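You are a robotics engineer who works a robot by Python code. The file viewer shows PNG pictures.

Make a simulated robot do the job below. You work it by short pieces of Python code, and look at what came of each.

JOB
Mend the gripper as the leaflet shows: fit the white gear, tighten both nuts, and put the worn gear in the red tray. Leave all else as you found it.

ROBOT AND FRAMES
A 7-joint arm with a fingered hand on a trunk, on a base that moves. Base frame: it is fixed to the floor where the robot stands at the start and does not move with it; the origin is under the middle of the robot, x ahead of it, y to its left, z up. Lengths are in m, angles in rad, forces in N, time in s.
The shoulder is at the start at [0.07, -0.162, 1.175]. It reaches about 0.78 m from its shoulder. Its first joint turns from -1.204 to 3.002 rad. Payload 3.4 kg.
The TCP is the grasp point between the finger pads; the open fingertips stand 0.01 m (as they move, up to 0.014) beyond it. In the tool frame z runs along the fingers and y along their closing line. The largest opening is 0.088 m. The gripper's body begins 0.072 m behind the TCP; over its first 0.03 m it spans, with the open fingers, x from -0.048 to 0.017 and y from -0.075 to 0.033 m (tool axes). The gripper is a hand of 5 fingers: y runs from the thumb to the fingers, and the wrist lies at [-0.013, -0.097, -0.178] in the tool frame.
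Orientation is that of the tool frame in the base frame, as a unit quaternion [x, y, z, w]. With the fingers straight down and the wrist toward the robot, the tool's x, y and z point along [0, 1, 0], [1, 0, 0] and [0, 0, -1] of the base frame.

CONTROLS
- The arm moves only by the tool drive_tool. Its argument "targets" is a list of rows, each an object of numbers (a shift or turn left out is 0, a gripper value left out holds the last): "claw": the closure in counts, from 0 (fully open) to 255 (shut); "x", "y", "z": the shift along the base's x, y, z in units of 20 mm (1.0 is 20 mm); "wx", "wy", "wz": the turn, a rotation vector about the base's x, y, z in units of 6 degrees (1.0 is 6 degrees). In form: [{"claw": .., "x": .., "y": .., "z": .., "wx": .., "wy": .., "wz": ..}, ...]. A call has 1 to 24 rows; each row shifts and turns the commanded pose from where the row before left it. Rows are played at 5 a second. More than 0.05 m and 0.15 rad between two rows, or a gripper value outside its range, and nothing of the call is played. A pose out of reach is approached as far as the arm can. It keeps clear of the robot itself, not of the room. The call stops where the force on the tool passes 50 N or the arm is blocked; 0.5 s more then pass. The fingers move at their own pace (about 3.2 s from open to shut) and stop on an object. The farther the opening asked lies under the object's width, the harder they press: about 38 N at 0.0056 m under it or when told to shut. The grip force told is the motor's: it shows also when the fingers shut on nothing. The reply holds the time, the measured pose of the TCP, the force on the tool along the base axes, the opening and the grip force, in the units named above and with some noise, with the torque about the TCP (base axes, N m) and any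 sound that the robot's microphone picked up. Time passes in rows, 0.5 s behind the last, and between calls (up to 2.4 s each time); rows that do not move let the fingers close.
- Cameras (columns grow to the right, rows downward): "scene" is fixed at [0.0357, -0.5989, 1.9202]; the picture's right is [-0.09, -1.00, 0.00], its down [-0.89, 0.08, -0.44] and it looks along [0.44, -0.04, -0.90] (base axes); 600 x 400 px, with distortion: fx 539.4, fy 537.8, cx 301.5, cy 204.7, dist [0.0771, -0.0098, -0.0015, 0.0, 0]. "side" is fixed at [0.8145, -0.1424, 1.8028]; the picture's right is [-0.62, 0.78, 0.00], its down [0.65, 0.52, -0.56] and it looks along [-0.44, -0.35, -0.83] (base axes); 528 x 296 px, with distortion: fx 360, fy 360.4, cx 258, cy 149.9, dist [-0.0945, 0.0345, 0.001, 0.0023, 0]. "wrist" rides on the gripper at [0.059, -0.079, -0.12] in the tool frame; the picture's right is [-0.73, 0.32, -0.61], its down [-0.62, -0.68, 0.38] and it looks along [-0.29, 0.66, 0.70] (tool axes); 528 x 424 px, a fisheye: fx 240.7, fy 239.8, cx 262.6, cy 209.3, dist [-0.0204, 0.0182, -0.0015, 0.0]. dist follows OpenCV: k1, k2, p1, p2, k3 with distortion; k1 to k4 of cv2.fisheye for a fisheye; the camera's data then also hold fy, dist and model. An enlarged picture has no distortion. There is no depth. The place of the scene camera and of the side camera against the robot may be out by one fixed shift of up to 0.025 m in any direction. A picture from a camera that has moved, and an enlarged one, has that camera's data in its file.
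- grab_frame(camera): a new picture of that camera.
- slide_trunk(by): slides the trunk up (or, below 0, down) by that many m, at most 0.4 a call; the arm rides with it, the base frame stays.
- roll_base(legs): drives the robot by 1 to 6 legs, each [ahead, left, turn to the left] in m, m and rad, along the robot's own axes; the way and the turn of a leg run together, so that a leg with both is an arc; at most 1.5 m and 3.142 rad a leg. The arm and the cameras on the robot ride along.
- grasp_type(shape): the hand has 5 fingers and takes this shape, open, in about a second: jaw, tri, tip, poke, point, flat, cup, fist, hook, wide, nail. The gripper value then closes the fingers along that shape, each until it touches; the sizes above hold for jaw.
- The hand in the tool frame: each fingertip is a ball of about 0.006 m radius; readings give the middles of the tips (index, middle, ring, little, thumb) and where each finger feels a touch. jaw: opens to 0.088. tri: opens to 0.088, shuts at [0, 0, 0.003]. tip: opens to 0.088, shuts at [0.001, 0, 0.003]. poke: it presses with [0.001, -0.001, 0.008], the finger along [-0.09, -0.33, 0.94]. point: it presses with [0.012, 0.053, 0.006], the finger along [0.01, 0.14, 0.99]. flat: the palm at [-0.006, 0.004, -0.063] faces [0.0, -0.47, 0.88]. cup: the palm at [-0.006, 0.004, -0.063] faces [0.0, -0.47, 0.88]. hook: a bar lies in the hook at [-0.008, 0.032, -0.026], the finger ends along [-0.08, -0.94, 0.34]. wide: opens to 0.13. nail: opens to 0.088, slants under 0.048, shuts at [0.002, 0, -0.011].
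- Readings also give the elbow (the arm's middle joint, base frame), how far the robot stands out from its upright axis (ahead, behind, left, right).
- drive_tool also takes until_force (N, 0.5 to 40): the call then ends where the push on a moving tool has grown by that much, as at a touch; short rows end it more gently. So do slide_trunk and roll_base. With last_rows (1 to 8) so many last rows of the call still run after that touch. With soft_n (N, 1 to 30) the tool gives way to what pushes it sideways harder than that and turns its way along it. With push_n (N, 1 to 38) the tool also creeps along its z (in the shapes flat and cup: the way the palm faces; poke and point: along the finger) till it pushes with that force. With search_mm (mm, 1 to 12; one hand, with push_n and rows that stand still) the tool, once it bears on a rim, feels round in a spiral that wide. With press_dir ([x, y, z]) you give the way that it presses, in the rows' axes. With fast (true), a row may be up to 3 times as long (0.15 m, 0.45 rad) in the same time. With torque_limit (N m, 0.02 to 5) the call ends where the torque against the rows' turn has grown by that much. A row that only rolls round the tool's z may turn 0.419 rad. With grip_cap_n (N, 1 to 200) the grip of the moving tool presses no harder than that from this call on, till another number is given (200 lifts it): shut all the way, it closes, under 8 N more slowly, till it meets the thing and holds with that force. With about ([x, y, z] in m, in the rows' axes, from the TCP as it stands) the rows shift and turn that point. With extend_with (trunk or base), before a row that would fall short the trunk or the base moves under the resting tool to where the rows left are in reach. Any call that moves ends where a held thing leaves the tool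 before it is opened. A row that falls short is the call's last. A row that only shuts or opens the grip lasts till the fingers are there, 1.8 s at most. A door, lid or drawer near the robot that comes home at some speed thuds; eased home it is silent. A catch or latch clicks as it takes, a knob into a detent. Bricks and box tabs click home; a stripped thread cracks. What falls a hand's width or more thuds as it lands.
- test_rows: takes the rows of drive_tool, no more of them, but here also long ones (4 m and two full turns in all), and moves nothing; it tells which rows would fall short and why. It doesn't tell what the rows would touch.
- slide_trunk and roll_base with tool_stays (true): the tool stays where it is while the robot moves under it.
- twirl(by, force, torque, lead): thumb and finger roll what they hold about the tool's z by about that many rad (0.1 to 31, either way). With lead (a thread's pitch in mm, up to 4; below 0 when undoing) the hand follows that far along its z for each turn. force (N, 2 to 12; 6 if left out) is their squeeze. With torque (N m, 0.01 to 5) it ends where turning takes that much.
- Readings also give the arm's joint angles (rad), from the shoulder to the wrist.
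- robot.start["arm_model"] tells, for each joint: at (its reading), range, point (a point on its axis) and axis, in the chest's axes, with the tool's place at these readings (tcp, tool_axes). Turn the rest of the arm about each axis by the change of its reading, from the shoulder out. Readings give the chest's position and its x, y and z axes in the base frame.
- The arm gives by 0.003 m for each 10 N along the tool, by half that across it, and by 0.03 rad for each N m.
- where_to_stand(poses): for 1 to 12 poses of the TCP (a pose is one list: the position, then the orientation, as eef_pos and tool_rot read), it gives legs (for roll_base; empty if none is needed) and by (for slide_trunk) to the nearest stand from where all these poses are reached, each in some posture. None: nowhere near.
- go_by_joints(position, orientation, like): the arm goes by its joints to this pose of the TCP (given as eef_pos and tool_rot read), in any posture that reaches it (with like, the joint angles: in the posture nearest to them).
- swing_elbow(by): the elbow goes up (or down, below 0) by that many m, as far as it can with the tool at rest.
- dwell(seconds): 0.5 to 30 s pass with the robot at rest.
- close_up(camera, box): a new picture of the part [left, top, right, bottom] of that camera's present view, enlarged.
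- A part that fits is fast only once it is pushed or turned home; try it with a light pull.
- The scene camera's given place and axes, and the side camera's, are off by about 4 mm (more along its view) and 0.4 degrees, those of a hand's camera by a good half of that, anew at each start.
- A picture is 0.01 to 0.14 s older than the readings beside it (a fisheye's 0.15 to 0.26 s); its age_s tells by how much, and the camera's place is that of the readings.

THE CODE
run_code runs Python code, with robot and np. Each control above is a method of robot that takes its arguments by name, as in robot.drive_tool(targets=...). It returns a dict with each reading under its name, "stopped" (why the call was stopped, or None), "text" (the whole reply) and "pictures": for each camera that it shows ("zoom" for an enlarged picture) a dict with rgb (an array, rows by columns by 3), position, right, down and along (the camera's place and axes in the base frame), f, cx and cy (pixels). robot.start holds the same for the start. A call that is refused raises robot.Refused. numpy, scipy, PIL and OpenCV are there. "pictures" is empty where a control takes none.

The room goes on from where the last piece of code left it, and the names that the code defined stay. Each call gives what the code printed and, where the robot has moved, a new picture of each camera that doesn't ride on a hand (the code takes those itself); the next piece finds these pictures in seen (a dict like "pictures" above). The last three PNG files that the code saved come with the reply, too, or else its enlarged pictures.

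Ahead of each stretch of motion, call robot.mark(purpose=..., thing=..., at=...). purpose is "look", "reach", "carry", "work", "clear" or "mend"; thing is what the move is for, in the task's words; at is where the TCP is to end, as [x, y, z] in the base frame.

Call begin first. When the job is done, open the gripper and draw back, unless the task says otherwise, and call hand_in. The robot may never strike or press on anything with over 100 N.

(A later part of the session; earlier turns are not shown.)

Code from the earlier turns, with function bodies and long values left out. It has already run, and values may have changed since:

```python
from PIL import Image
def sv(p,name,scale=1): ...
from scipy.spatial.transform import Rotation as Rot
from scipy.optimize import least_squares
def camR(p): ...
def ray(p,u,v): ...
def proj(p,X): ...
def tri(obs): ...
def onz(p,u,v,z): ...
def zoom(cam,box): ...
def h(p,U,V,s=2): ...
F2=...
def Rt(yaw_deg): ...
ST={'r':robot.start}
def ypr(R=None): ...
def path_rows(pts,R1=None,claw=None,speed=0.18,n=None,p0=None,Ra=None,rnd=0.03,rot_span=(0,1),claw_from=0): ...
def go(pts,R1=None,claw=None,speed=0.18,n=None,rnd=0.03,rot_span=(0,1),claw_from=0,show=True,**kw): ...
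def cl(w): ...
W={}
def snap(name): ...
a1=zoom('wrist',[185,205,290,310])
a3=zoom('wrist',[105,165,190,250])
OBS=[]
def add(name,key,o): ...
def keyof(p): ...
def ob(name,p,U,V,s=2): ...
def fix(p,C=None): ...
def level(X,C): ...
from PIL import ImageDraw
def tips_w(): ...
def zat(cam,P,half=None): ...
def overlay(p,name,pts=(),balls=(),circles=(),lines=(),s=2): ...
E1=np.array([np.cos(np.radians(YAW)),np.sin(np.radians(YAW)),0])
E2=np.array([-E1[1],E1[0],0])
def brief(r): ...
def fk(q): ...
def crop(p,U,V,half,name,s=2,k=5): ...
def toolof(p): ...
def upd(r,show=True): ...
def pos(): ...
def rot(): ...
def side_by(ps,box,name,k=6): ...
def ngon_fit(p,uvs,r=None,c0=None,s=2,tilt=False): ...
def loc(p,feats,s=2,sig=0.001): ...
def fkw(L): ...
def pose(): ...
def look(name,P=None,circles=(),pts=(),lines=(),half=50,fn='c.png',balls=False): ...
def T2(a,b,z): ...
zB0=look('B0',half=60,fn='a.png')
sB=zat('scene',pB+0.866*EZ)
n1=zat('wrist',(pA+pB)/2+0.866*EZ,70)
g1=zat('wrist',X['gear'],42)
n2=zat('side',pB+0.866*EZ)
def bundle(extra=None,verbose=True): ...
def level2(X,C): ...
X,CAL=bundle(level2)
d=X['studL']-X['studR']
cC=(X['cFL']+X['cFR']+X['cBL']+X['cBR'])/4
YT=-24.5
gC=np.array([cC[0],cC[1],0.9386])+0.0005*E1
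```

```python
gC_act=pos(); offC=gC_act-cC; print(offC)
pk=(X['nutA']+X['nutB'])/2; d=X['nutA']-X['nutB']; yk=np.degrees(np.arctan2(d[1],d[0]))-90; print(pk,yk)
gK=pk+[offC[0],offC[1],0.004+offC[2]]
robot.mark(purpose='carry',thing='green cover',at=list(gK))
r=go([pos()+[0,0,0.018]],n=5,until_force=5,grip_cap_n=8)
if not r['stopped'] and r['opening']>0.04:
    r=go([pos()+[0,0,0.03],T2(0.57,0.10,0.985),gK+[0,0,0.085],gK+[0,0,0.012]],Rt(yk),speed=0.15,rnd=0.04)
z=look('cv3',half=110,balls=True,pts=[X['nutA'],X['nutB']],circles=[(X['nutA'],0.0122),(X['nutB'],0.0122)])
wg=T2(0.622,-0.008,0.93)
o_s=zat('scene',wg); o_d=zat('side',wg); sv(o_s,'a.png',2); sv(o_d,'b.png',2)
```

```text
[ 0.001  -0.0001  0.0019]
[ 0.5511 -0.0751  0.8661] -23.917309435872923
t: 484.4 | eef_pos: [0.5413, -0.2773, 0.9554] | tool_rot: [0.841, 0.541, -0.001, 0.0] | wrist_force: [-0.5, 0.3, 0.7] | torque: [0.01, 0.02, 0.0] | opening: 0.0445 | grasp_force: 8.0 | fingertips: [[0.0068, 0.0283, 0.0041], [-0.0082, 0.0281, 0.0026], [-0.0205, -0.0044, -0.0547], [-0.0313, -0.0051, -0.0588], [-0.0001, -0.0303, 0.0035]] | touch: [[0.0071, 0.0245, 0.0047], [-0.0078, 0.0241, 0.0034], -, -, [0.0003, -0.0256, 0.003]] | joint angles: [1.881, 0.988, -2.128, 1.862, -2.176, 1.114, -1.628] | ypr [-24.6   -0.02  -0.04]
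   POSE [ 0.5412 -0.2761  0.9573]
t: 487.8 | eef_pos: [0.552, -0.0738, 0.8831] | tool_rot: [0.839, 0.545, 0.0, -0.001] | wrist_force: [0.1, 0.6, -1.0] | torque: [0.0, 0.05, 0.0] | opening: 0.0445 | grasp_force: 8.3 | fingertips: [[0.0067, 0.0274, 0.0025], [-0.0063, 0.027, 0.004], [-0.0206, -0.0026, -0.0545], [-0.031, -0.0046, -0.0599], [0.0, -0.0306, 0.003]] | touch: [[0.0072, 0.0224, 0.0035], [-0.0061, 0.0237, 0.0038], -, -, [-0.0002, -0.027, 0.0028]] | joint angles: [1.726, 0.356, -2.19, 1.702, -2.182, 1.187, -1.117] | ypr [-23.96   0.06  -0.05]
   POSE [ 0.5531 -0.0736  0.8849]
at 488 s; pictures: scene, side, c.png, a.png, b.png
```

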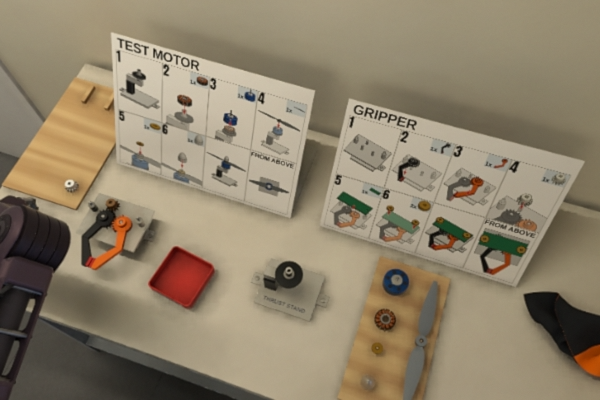

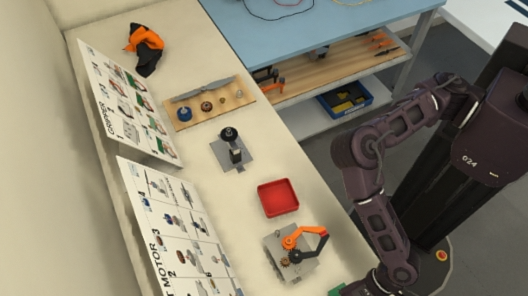

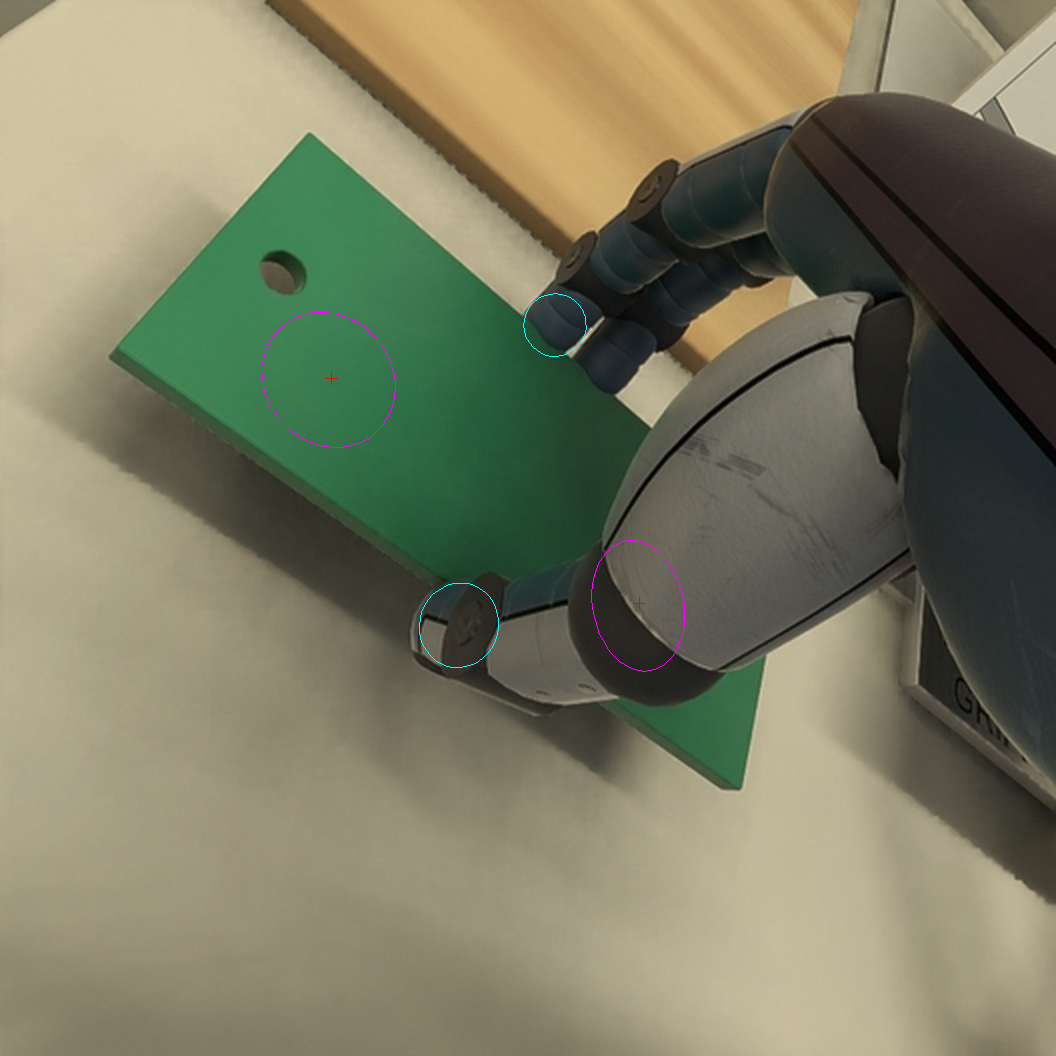

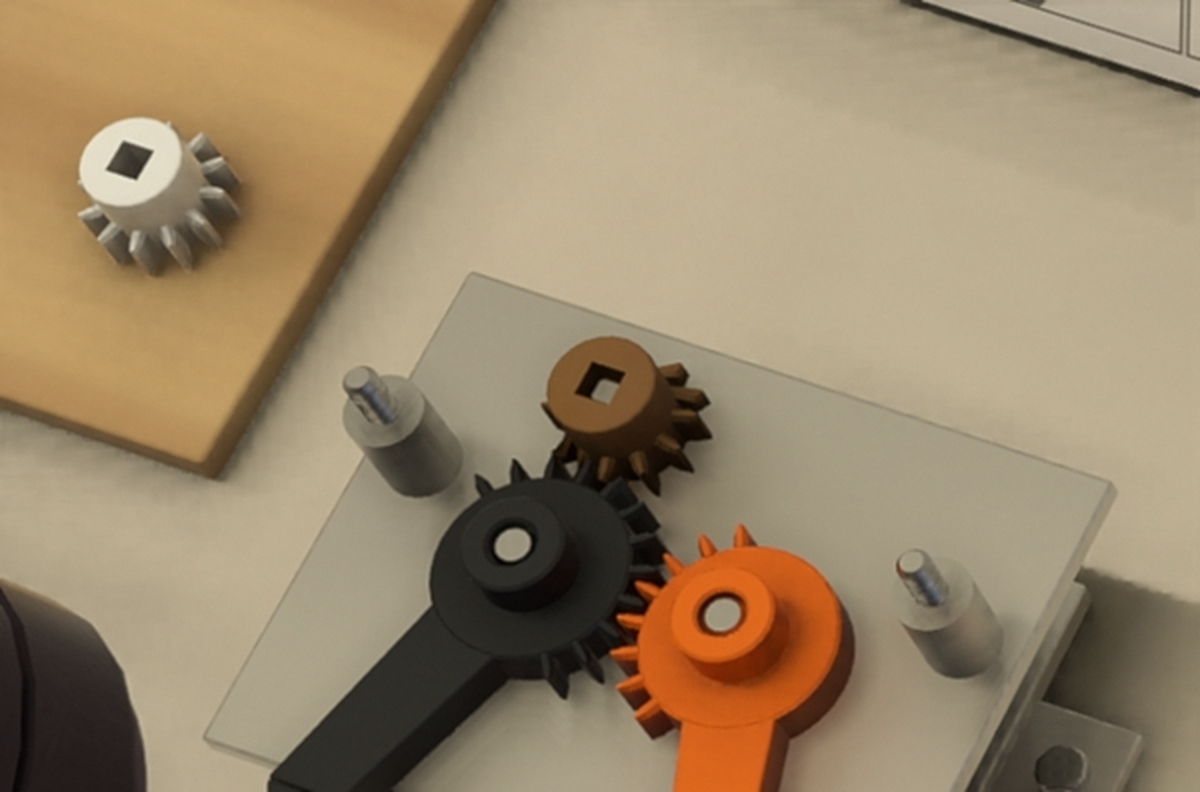

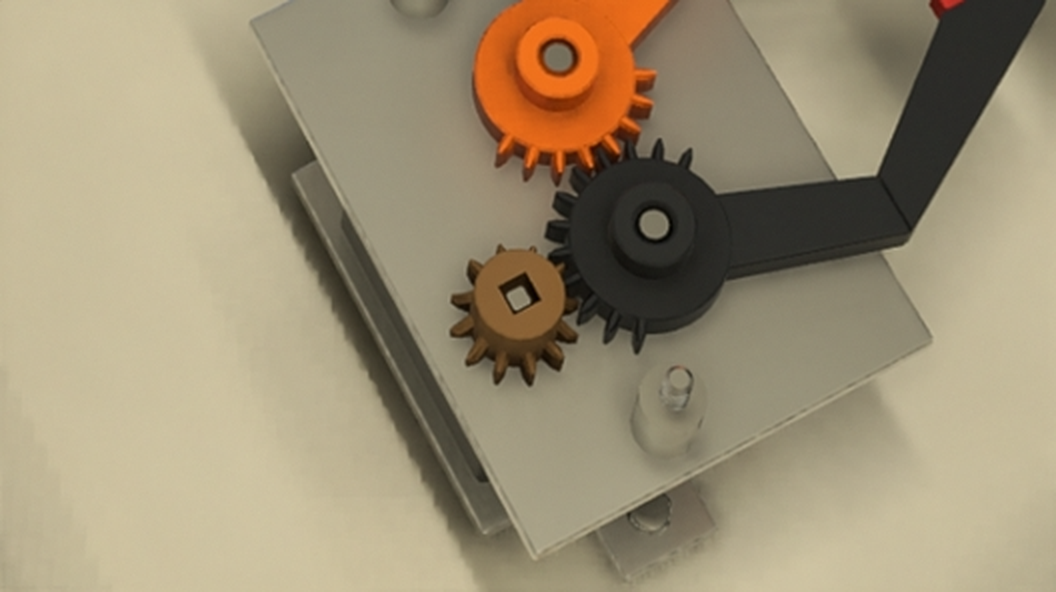

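```python
Ry=Rot.from_euler('z',YT,degrees=True)
CM={k:Ry.inv().apply(X[k]-cC) for k in('cFL','cFR','cBL','cBR','holeL','holeR')}
def rigid_fit(p,model,feats,c0,yaw0,s=2,tilt_sig=0.05):
    q=fix(p); ks=list(feats); UV=(np.array([feats[k] for k in ks])+.5)/s-.5; M=np.array([model[k] for k in ks])
    def RR(x): return Rot.from_euler('ZYX',[np.radians(yaw0)+x[3],x[4],x[5]])
    f=lambda x: np.r_[((proj(q,x[:3]+RR(x).apply(M))-UV)/0.6).ravel(),x[4:]/tilt_sig]
    s_=least_squares(f,np.r_[c0,0,0,0],x_scale=[1e-3]*3+[.01]*3); return s_.x[:3],RR(s_.x),np.abs(s_.fun[:-2]).max()*0.6
c,R,e=rigid_fit(W['cv3']['z'],CM,dict(cBL=(310,132),cFL=(119,349),cFR=(742,789),holeL=(283,272)),pos(),yk)
print(c,R.as_euler('ZYX',degrees=True),e,c-ST['Pc'])
off=c-ST['Pc']
tgt=np.array([pk[0]-off[0],pk[1]-off[1],0.868])
if np.abs(R.as_euler('ZYX',degrees=True)[1:]).max()<3 and np.linalg.norm(off[:2])<0.004:
    go([[tgt[0],tgt[1],0.878],tgt],n=8,until_force=2.0,rnd=0.003)
    z=look('cv4',half=110,balls=True)
```

```text
[ 0.5523 -0.072   0.8818] [-24.0528   0.2147   1.9972] 0.12539291120128837 [-0.0019  0.0006 -0.0015]
t: 489.8 | eef_pos: [0.553, -0.0779, 0.8714] | tool_rot: [0.839, 0.545, 0.0, -0.001] | wrist_force: [0.5, 0.8, 0.4] | torque: [0.0, 0.03, 0.02] | opening: 0.0445 | grasp_force: 8.0 | fingertips: [[0.0067, 0.0274, 0.0025], [-0.0063, 0.027, 0.004], [-0.0206, -0.0026, -0.0545], [-0.031, -0.0046, -0.0599], [0.0, -0.0306, 0.003]] | touch: [[0.0071, 0.0224, 0.0034], [-0.0074, 0.0235, 0.0037], -, -, [0.0001, -0.0273, 0.0033]] | joint angles: [1.698, 0.36, -2.201, 1.688, -2.21, 1.173, -1.107] | stopped in row 8: the force on the tool changed by as much as was asked; the commanded pose now lies on the row's line, as far along as the tool got | ypr [-24.01   0.04  -0.07]
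   POSE [ 0.5532 -0.0779  0.8723]
at 490 s; pictures: scene, side, c.png
```

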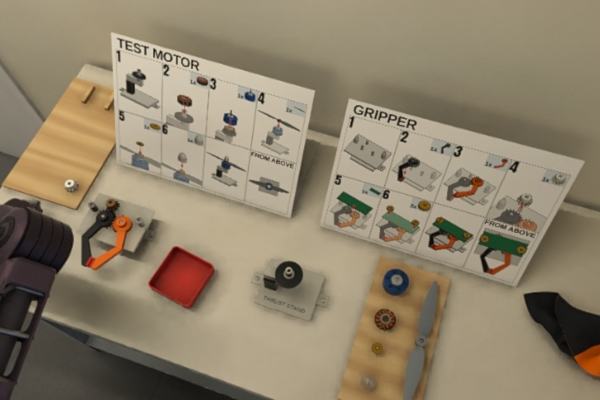

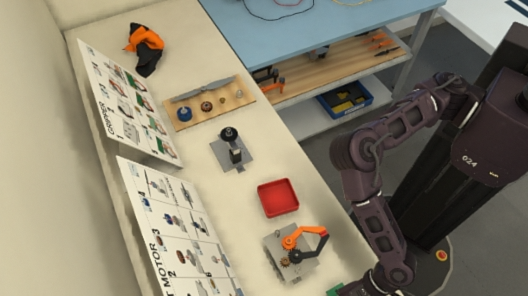

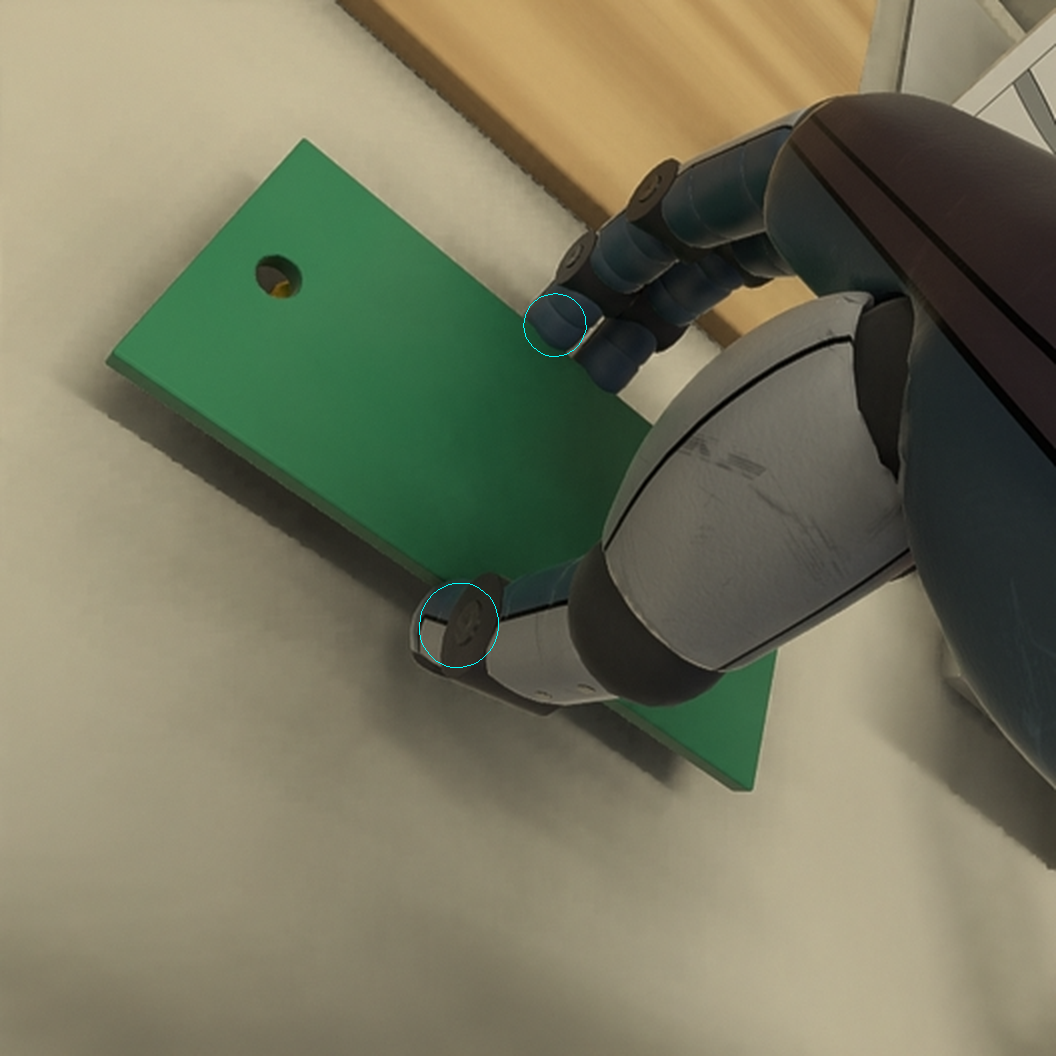

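```python
c,R,e=rigid_fit(W['cv4']['z'],CM,dict(cBL=(304,138),cFL=(114,353),cFR=(752,791),holeL=(279,276)),pos(),yk)
print(c,R.as_euler('ZYX',degrees=True),e,c-ST['Pc'],(c-pk)@E1,(c-pk)@E2)
def avgzoom(cam,P,half=None,n=6):
    ps=[zat(cam,P,half) for _ in range(n)]; p=dict(ps[0]); p['rgb']=np.mean([q['rgb'].astype(float) for q in ps],0).round().astype(np.uint8); return p
def cropat(p,P,hw,name,k=10,gain=1.0,pts=(),lines=()):
    q=fix(p); u,v=proj(q,P)[0]; l,t=int(u-hw),int(v-hw)
    a=np.clip(p['rgb'].astype(float)*gain,0,255).astype(np.uint8)
    im=Image.fromarray(a).crop((l,t,l+2*hw,t+2*hw)).resize((2*hw*k,2*hw*k),Image.BICUBIC); d=ImageDraw.Draw(im)
    PP=lambda X_:(proj(q,X_)+.5-[l,t])*k-.5
    for X_ in pts:
        u,v=PP(X_)[0]; d.line([u-8,v,u+8,v],fill='red'); d.line([u,v-8,u,v+8],fill='red')
    for L in lines: d.line([tuple(x) for x in PP(np.array(L))],fill='cyan')
    im.save(name); return lambda U,V:(p,(U+.5)/k-.5+l,(V+.5)/k-.5+t)
wgt,e=tri([h(fix(o_s),600,383),h(fix(o_d),520.5,293)]); print(wgt,e,wgt@E1,wgt@E2)
bp,e=tri([h(fix(o_s),513,545),h(fix(o_d),654,224)]); print(bp,e,bp@E1,bp@E2)
op,e=tri([h(fix(o_s),722,614),h(fix(o_d),558,58)]); print(op,e,op@E1,op@E2)
o_s2=avgzoom('scene',wg); o_d2=avgzoom('side',wg)
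f_s=cropat(o_s2,wgt-[0,0,0.008],50,'a.png',gain=1.4); f_d=cropat(o_d2,wgt-[0,0,0.008],50,'b.png',gain=1.4); f_w=cropat(o_s2,X['gear']-[0,0,0.008],50,'c.png')
```

```text
[ 0.5514 -0.0755  0.8698] [-24.0108   0.9386   0.4441] 0.19852457273898952 [-0.0022  0.0009 -0.0011] 0.0004755048219293744 -0.00020438058077237287
[ 0.5645 -0.2636  0.9319] [0.0001, 0.0001] 0.6229944861997064 -0.007978734917671015
[ 0.5351 -0.2503  0.9308] [0.0, 0.0] 0.5907372452240275 -0.007913097654388876
[ 0.5186 -0.2869  0.9309] [0.0, 0.0] 0.5907127905118553 -0.04802985464411118
at 490 s; pictures: a.png, b.png, c.png
```

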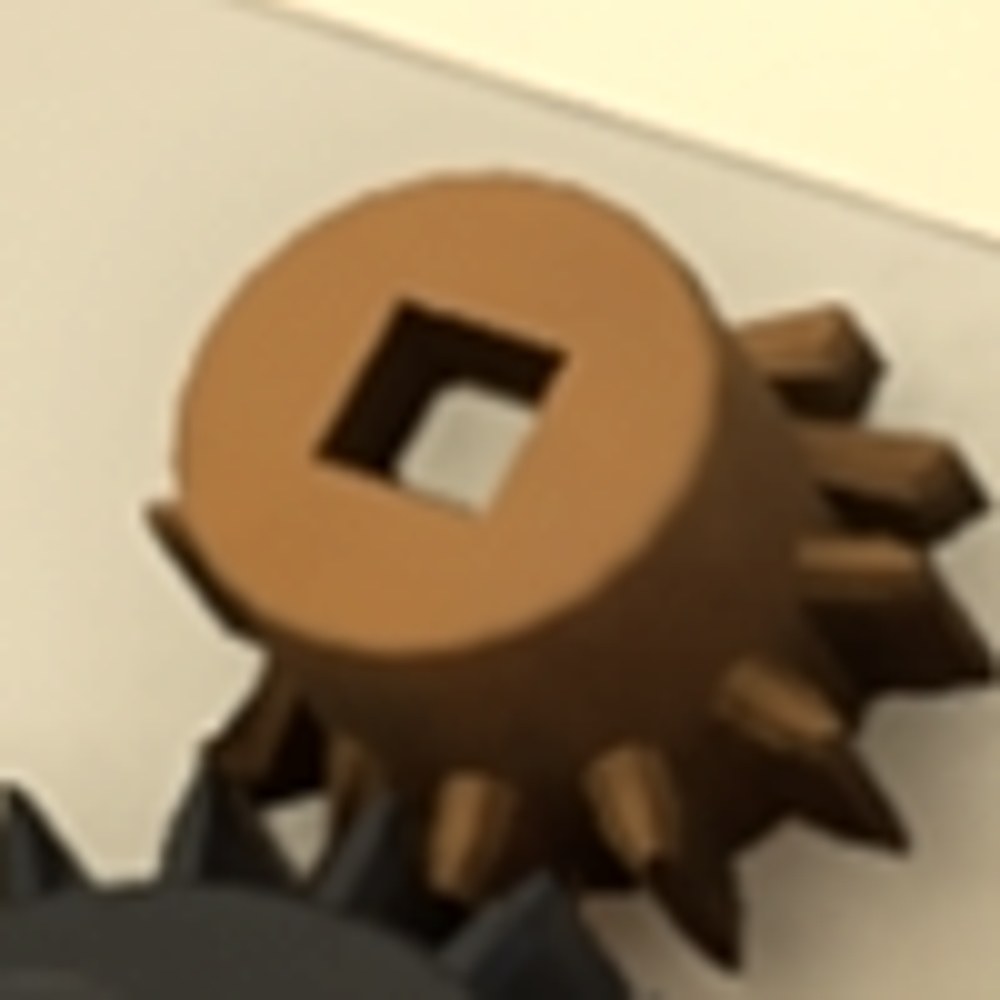

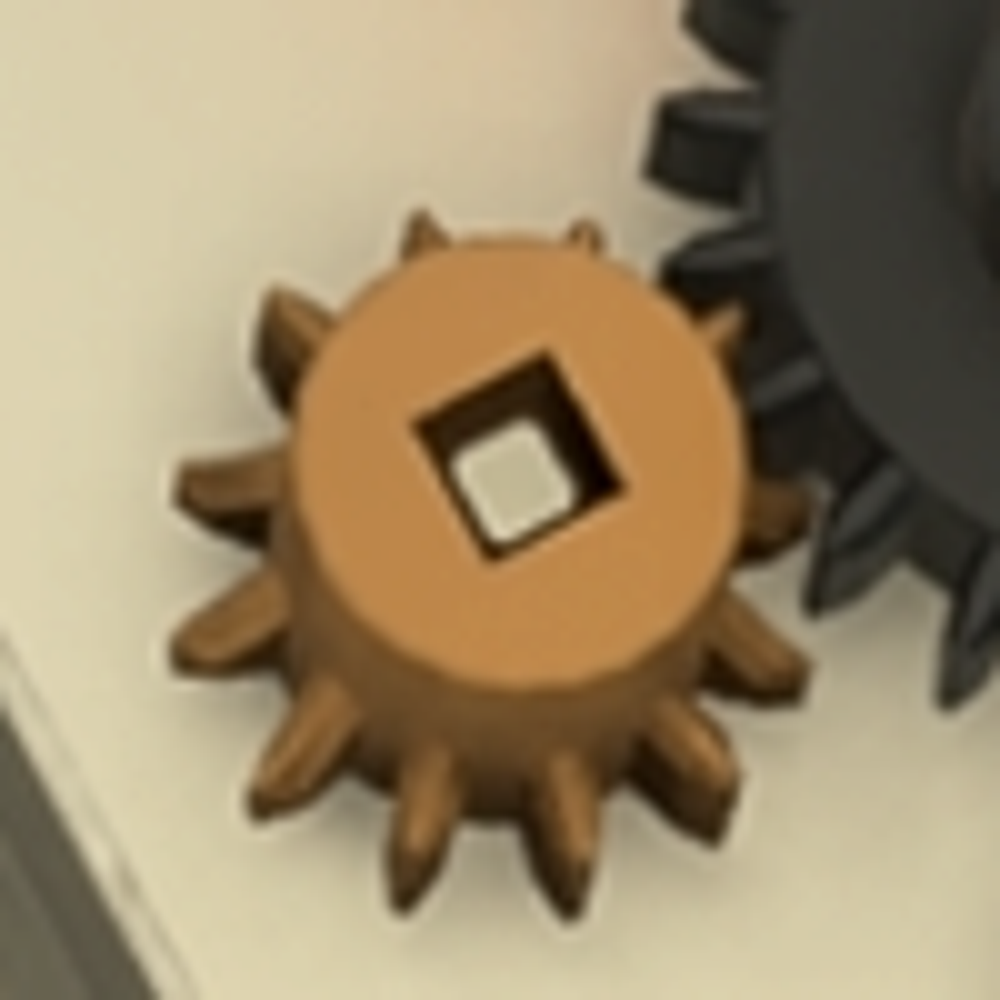

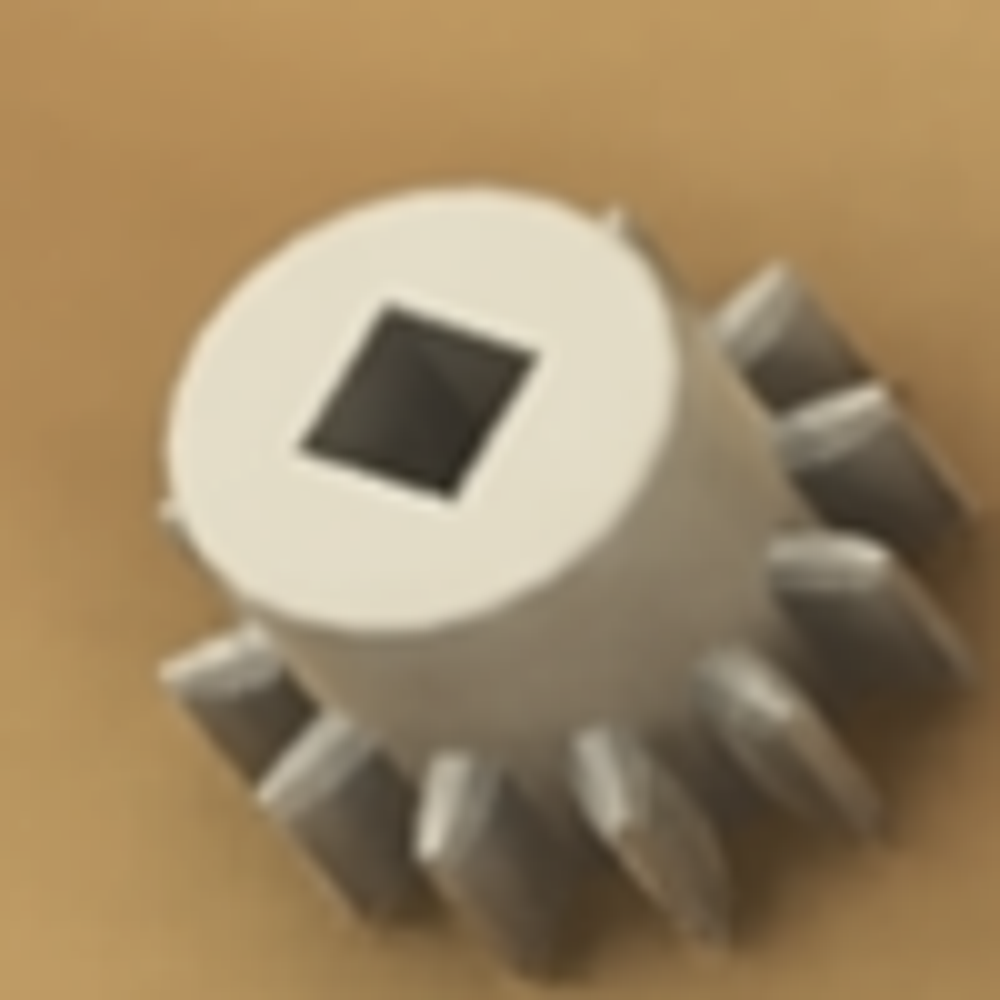

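```python
def fx(o): return (fix(o[0]),o[1],o[2])
def square(f,cs,z):
    P=np.array([onz(*fx(f(*c)),z) for c in cs]); c=P.mean(0); d=P-c
    a=np.degrees(np.angle(np.sum((d[:,0]+1j*d[:,1])**4*(-1))))/4
    return c,a,np.linalg.norm(np.roll(P,1,0)-P,axis=1)
print(square(f_s,[(403,294),(571,351),(484,517),(314,459)],wgt[2]))
print(square(f_d,[(548,348),(628,489),(490,566),(411,426)],wgt[2]))
print(square(f_w,[(387,300),(541,353),(455,503),(297,450)],X['gear'][2]))
print(square(lambda U,V:h(g1,U,V),[(634,561),(681,598),(641,622),(593,587)],X['gear'][2]))
print(square(lambda U,V:h(a3,U,V),[(613,321),(665,361),(626,399),(573,360)],X['gear'][2]))
print('hub r',[np.linalg.norm(onz(*fx(f_d(*c)),wgt[2])-wgt) for c in[(293,460),(748,460),(520,234),(520,690)]])
print('hub r white',[np.linalg.norm(onz(*fx(f_w(*c)),X['gear'][2])-X['gear']) for c in[(168,440),(680,370),(470,186),(380,632)]])
# teeth
def teeth(f,cs,c,z):
    P=np.array([onz(*fx(f(*k)),z) for k in cs])-c; return np.hypot(P[:,0],P[:,1]),np.degrees(np.arctan2(P[:,1],P[:,0]))%30
print(teeth(f_d,[(421,210),(587,220),(741,305),(274,287),(178,468),(172,642),(250,792)],wgt,wgt[2]-0.012))
print(teeth(f_w,[(162,672),(262,800),(426,856),(622,820),(790,712),(888,553),(880,388),(782,264)],X['gear'],X['gear'][2]-0.012))
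print(tri([fx(f_s(481,460)),fx(f_d(513,481))]))
```

```text
(array([ 0.5646, -0.2637,  0.9319]), np.float64(-24.13987585552724), array([0.0068, 0.0066, 0.0068, 0.0066]))
(array([ 0.5646, -0.2637,  0.9319]), np.float64(-23.348930560735436), array([0.0067, 0.0066, 0.0066, 0.0065]))
(array([ 0.6465, -0.1562,  0.881 ]), np.float64(-24.35719201175511), array([0.0067, 0.0066, 0.0067, 0.0067]))
(array([ 0.6463, -0.1566,  0.881 ]), np.float64(-24.44717902115939), array([0.0067, 0.0067, 0.0064, 0.0064]))
(array([ 0.6463, -0.1564,  0.881 ]), np.float64(-24.34094455818242), array([0.0067, 0.0067, 0.0066, 0.0065]))
hub r [np.float64(0.009507791298287752), np.float64(0.009320178844964354), np.float64(0.009250723528650662), np.float64(0.00958107593108506)]
hub r white [np.float64(0.009420729932038541), np.float64(0.009316946152471185), np.float64(0.0093142486224651), np.float64(0.009536899855366205)]
(array([0.0143, 0.0141, 0.0144, 0.0142, 0.0139, 0.0147, 0.0151]), array([20.3218, 21.8155, 22.2811, 19.2583, 25.4659, 24.7562, 21.514 ]))
(array([0.0144, 0.0135, 0.0128, 0.0121, 0.0122, 0.0128, 0.0133, 0.0141]), array([14.4359, 14.2173, 14.8454, 18.2562, 22.2072, 25.5255, 27.531 , 27.1467]))
(array([ 0.5645, -0.2638,  0.928 ]), [0.0, 0.0])
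at 490 s; pictures: none, as the robot has not moved
```

```python
gK_act=pos(); cK=c.copy()
X['shaft']=np.array([0.5645,-0.2638,0.928]); X['worn']=np.array([0.5646,-0.2637,0.9319]); X['bpin']=bp; X['opin']=op
YG=12.0
robot.mark(purpose='clear',thing='green cover',at=list(pos()+[0,0,0.05]))
upd(robot.drive_tool(targets=[{'claw':cl(0.060)}]))
z=look('cv5',half=110,fn='a.png')
gW=np.array([0.5646,-0.2637,0.9315])
robot.mark(purpose='reach',thing='worn gear',at=list(gW))
pts=[pos()+[0,0,0.08],T2(0.585,0.06,0.985),gW+[0,0,0.05],gW+[0,0,0.026]]
rows=path_rows(pts,Rt(YG),speed=0.18,rnd=0.04,claw=cl(0.029),claw_from=5,rot_span=(0.25,0.95))
print(len(rows),robot.test_rows(targets=rows)['text'])
upd(robot.drive_tool(targets=rows))
z=look('w0',P=X['worn'],half=70,balls=True,pts=[X[k] for k in('worn','bpin','opin','studL','studR','pBL','pBR')])
```

```text
t: 491.2 | eef_pos: [0.5531, -0.0779, 0.8712] | tool_rot: [0.839, 0.545, 0.0, -0.001] | wrist_force: [-0.8, 0.3, -0.4] | mean force: [0.09, -0.14, 0.11] | torque: [0.01, -0.02, 0.01] | opening: 0.0624 | grasp_force: 0.2 | fingertips: [[0.0068, 0.0364, 0.0049], [-0.0078, 0.0359, 0.0032], [-0.0211, -0.0065, -0.0474], [-0.0296, -0.007, -0.0533], [0.0001, -0.0363, 0.0024]] | joint angles: [1.698, 0.358, -2.201, 1.688, -2.21, 1.173, -1.107] | ypr [-23.95   0.04  -0.08]
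   POSE [ 0.5531 -0.0775  0.8722]
12 every row is in reach
fingertips at the last pose, as now bent (base frame): [[0.597, -0.25, 0.952], [0.601, -0.265, 0.952], [0.562, -0.286, 1.003], [0.563, -0.295, 1.009], [0.528, -0.272, 0.953]]
t: 494.1 | eef_pos: [0.5636, -0.2651, 0.9557] | tool_rot: [0.63, 0.777, -0.001, 0.0] | wrist_force: [-0.6, 0.2, -0.6] | torque: [-0.01, 0.04, -0.03] | opening: 0.0284 | grasp_force: 0.1 | fingertips: [[0.0071, 0.0201, 0.0036], [-0.0078, 0.0204, 0.0035], [-0.0211, -0.0065, -0.0474], [-0.0304, -0.0069, -0.0518], [0.0006, -0.0208, 0.0022]] | joint angles: [1.88, 1.014, -2.145, 1.681, -1.812, 0.677, -2.529] | ypr [12.01  0.03 -0.09]
   POSE [ 0.5638 -0.2641  0.9568]
at 494 s; pictures: scene, side, a.png, c.png
```

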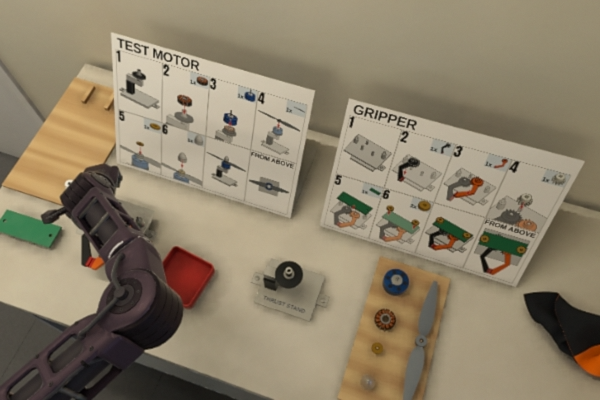

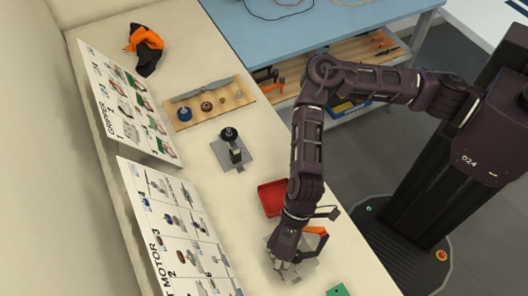

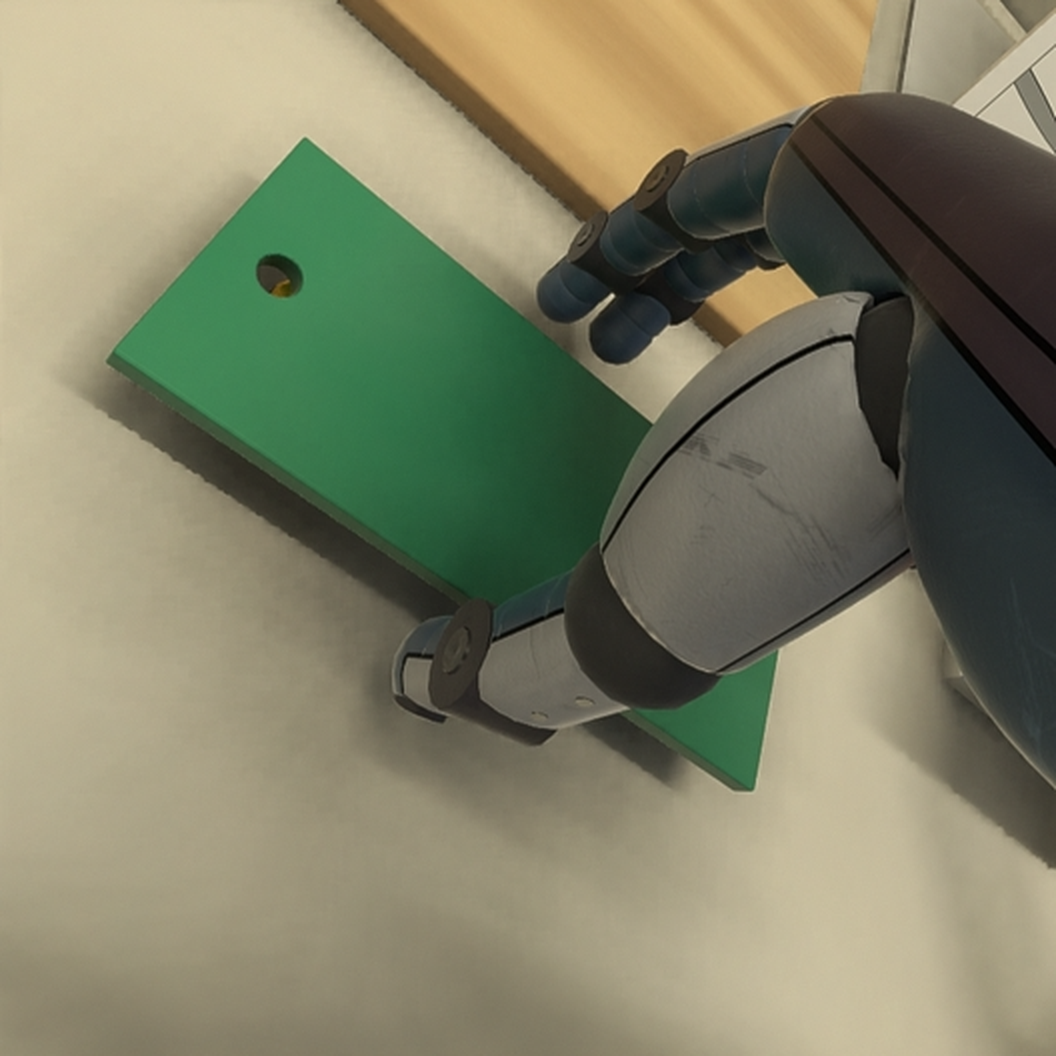

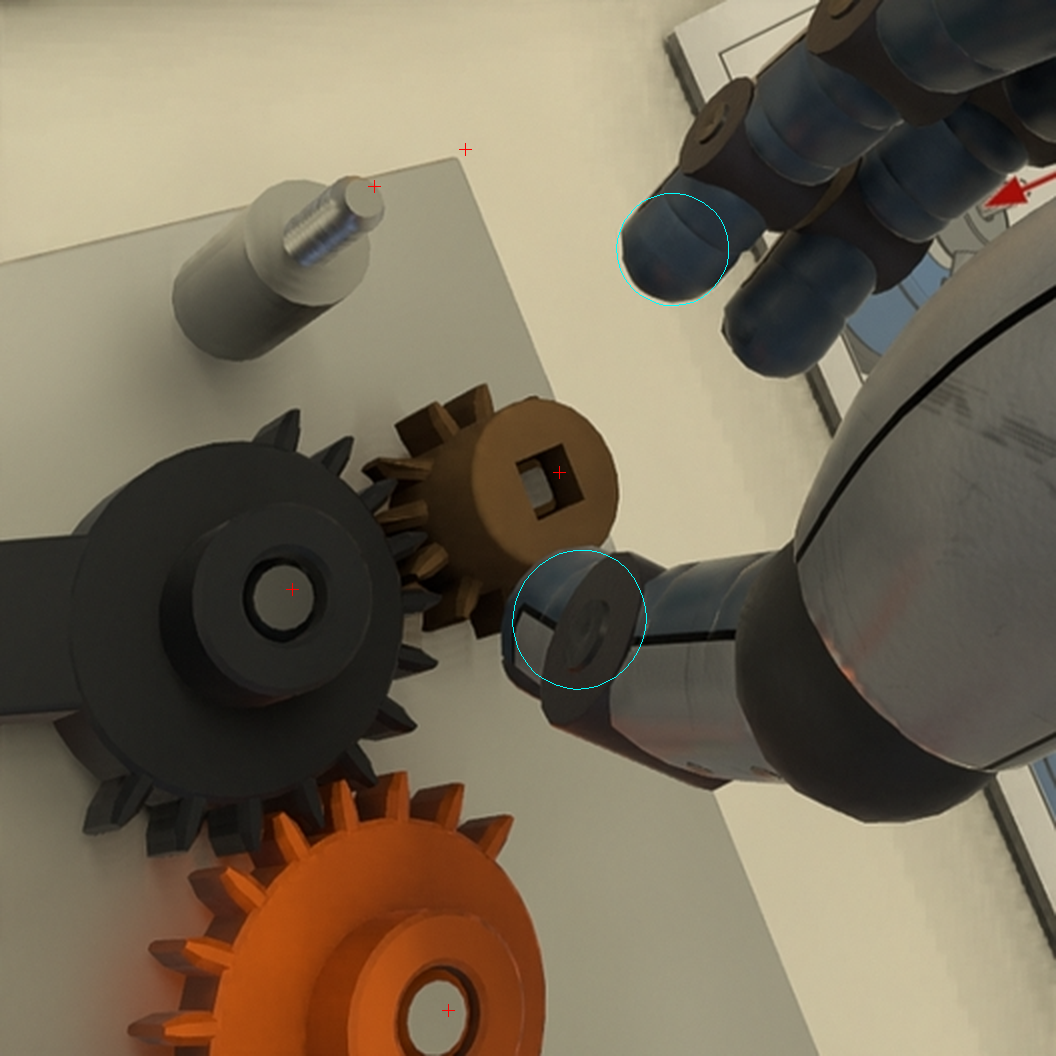

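```python
def loc6(p,feats,s=2):
    """true tool pose and corrected picture from known static points"""
    q=fix(p); ks=list(feats); UV=(np.array([feats[k] for k in ks])+.5)/s-.5; M=np.array([X[k] for k in ks]); R0_=camR(q)
    def mk(x):
        R=Rot.from_rotvec(x[3:]).as_matrix()@R0_; return dict(q,position=q['position']+x[:3],right=R[:,0],down=R[:,1],along=R[:,2])
    f=lambda x: np.r_[((proj(mk(x),M)-UV)/0.7).ravel(),x[:3]/0.001,x[3:]/0.002]
    s_=least_squares(f,np.zeros(6),x_scale=1e-3); x=s_.x
    P,R=toolof(p); dR=Rot.from_rotvec(x[3:]); Pt=p['position']+x[:3]+dR.apply(P-p['position'])
    print('true tool',Pt,ypr(dR*R).round(2),'res',np.abs(s_.fun[:-6]).max().round(2),'true-fused',((Pt-pos())*1000).round(1))
    return Pt,dR*R,mk(x)
Pt,Rr,q=loc6(W['w0']['z'],dict(worn=(550,482),bpin=(283,598),opin=(438,1018),studL=(364,199),pBL=(458,157)))
yv=Rt(YG).apply([0,1,0])
go([pos()+(gW-Pt)+[0,0,0.012],pos()+(gW-Pt)],Rt(YG),n=5,rnd=0.005)
z=look('w1',P=X['worn'],half=70,balls=True,pts=[X[k] for k in('worn','bpin','opin','studL','studR','pBL','pBR')])
```

```text
true tool [ 0.5641 -0.2638  0.9559] [11.98 -0.01 -0.08] res 1.24 true-fused [ 0.3  0.3 -0.9]
t: 495.5 | eef_pos: [0.5643, -0.2652, 0.9325] | tool_rot: [0.63, 0.777, -0.001, 0.0] | wrist_force: [-0.2, 1.1, 0.1] | torque: [-0.03, -0.01, 0.02] | opening: 0.0284 | grasp_force: 0.1 | fingertips: [[0.0071, 0.0201, 0.0036], [-0.0078, 0.0204, 0.0035], [-0.0211, -0.0065, -0.0474], [-0.0304, -0.0069, -0.0518], [0.0006, -0.0208, 0.0022]] | joint angles: [1.822, 1.004, -2.15, 1.663, -1.864, 0.63, -2.496] | ypr [11.97  0.04 -0.07]
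   POSE [ 0.5647 -0.2647  0.9334]
at 495 s; pictures: scene, side, c.png
```

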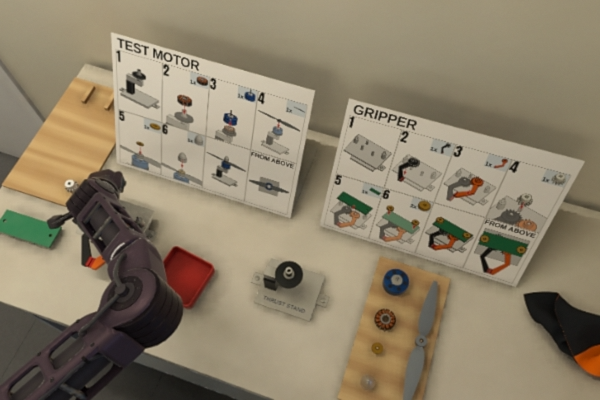

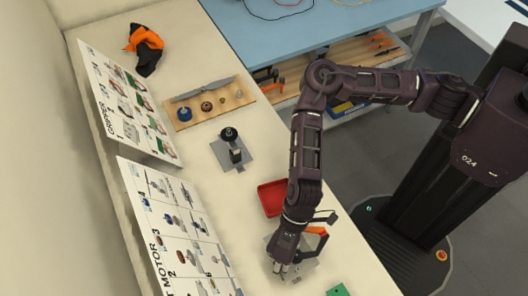

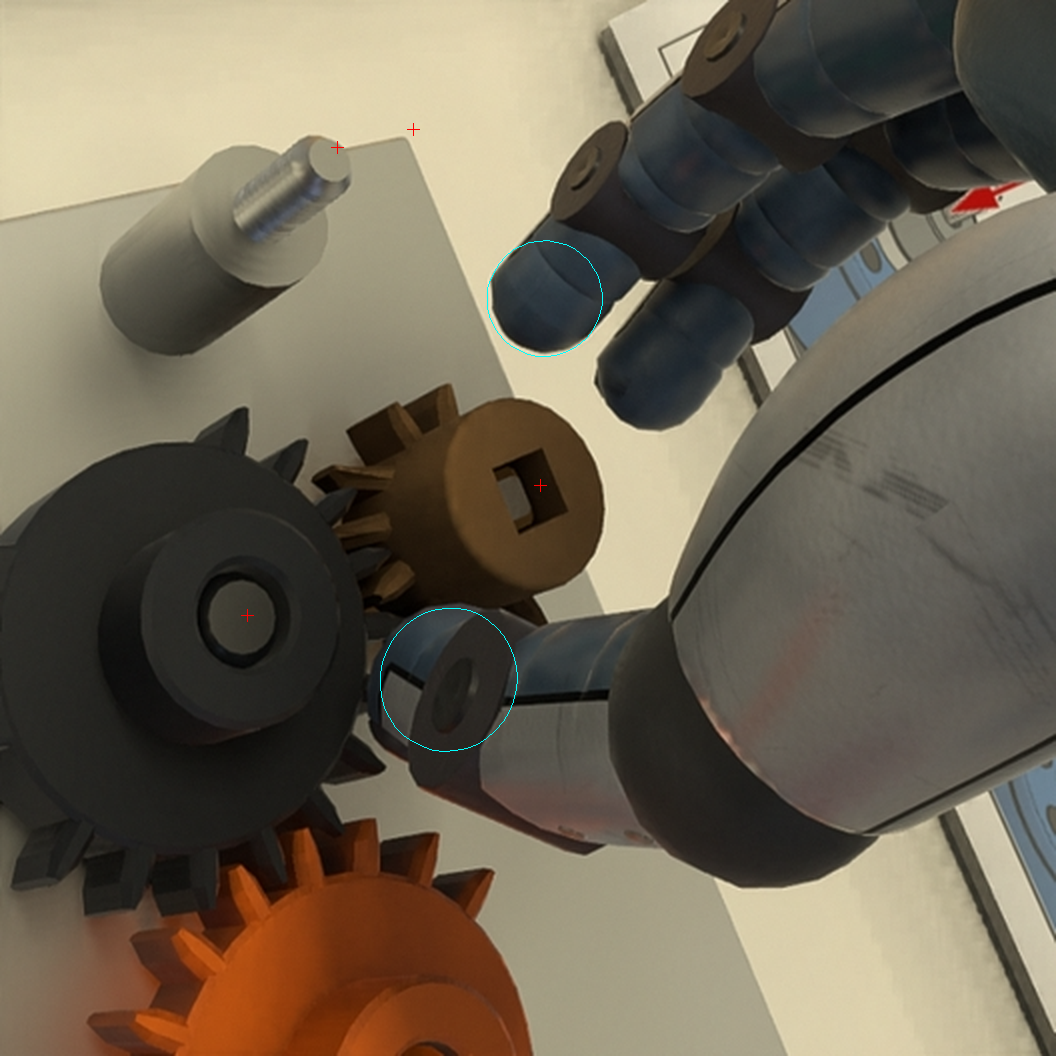

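```python
Pt,Rr,q=loc6(W['w1']['z'],dict(worn=(530,491),bpin=(241,617),studL=(329,159),pBL=(407,138)))
dz=np.clip(0.9312-Pt[2],-0.002,0.001); dxy=np.clip((gW-Pt)[:2],-0.001,0.001)
print(dz,dxy)
upd(robot.drive_tool(targets=[{'x':dxy[0]/0.02,'y':dxy[1]/0.02,'z':dz/0.02},{'claw':255},{},{}],grip_cap_n=12))
z=look('w2',P=X['worn'],half=70,balls=True)
```

```text
true tool [ 0.5652 -0.2642  0.9339] [11.93 -0.08  0.01] res 1.09 true-fused [0.4 0.4 0.5]
-0.002 [-0.0006  0.0005]
t: 497.3 | eef_pos: [0.5651, -0.2648, 0.931] | tool_rot: [0.63, 0.777, -0.001, 0.0] | wrist_force: [0.9, 0.9, 0.6] | mean force: [0.34, 0.53, 0.13] | torque: [0.04, 0.0, 0.02] | opening: 0.0094 | grasp_force: 8.2 | fingertips: [[0.0085, 0.0108, 0.0045], [-0.0073, 0.0104, 0.0032], [-0.0215, -0.0061, -0.0517], [-0.0302, -0.0073, -0.0557], [-0.0013, -0.0137, 0.0028]] | touch: [[0.0061, 0.0067, 0.0044], [-0.0054, 0.0079, 0.0034], -, -, [-0.0001, -0.0088, 0.0036]] | joint angles: [1.819, 1.004, -2.15, 1.662, -1.869, 0.627, -2.491] | ypr [11.93  0.04 -0.11]
   POSE [ 0.565  -0.2645  0.9323]
at 497 s; pictures: scene, side, c.png
```

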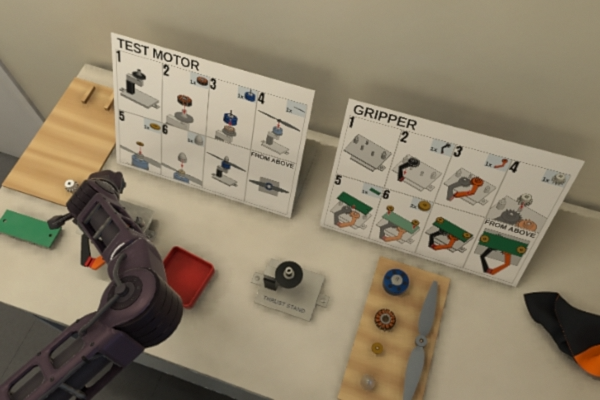

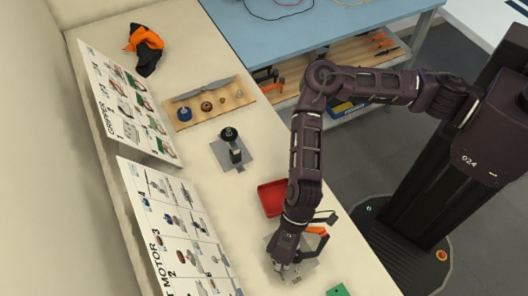

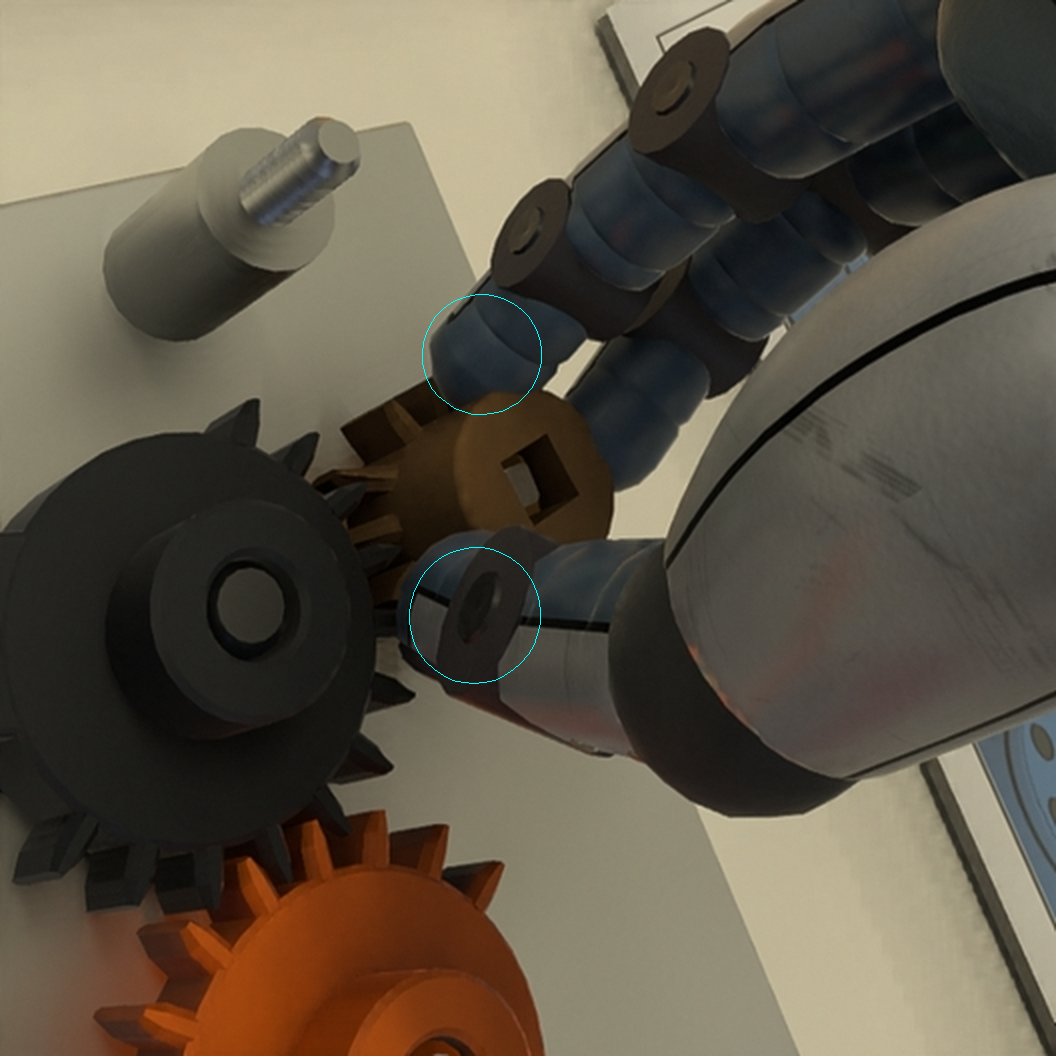

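```python
tr=[tri([h(fix(o[0]),o[1]*2+.5,o[2]*2+.5) for o in F2[k]])[0] for k in('trayBL','trayBR','trayFR','trayFL')]; tC=np.mean(tr,0); print(tr,tC)
robot.mark(purpose='work',thing='worn gear',at=list(pos()+[0,0,0.028]))
r=go([pos()+[0,0,0.028]],n=8,until_force=7,grip_cap_n=12)
z=look('w3',P=X['worn']+[0,0,0.01],half=70,balls=True)
```

```text
[array([ 0.4772, -0.3849,  0.876 ]), array([ 0.4255, -0.4631,  0.8798]), array([ 0.3468, -0.4112,  0.8811]), array([ 0.3993, -0.3312,  0.8778])] [ 0.4122 -0.3976  0.8787]
t: 499.4 | eef_pos: [0.5629, -0.2653, 0.9581] | tool_rot: [0.63, 0.777, -0.001, 0.0] | wrist_force: [1.0, 0.4, -0.3] | torque: [0.03, 0.01, 0.02] | opening: 0.0096 | grasp_force: 8.2 | fingertips: [[0.0085, 0.0108, 0.0045], [-0.0073, 0.0104, 0.0032], [-0.021, -0.0042, -0.0547], [-0.0307, -0.0048, -0.0593], [0.0009, -0.0129, 0.003]] | touch: [[0.0061, 0.0066, 0.0043], [-0.005, 0.008, 0.0027], -, -, [0.0004, -0.009, 0.003]] | joint angles: [1.878, 1.019, -2.128, 1.684, -1.81, 0.693, -2.534] | ypr [11.95  0.13 -0.14]
   POSE [ 0.5636 -0.2637  0.9604]
at 499 s; pictures: scene, side, c.png
```

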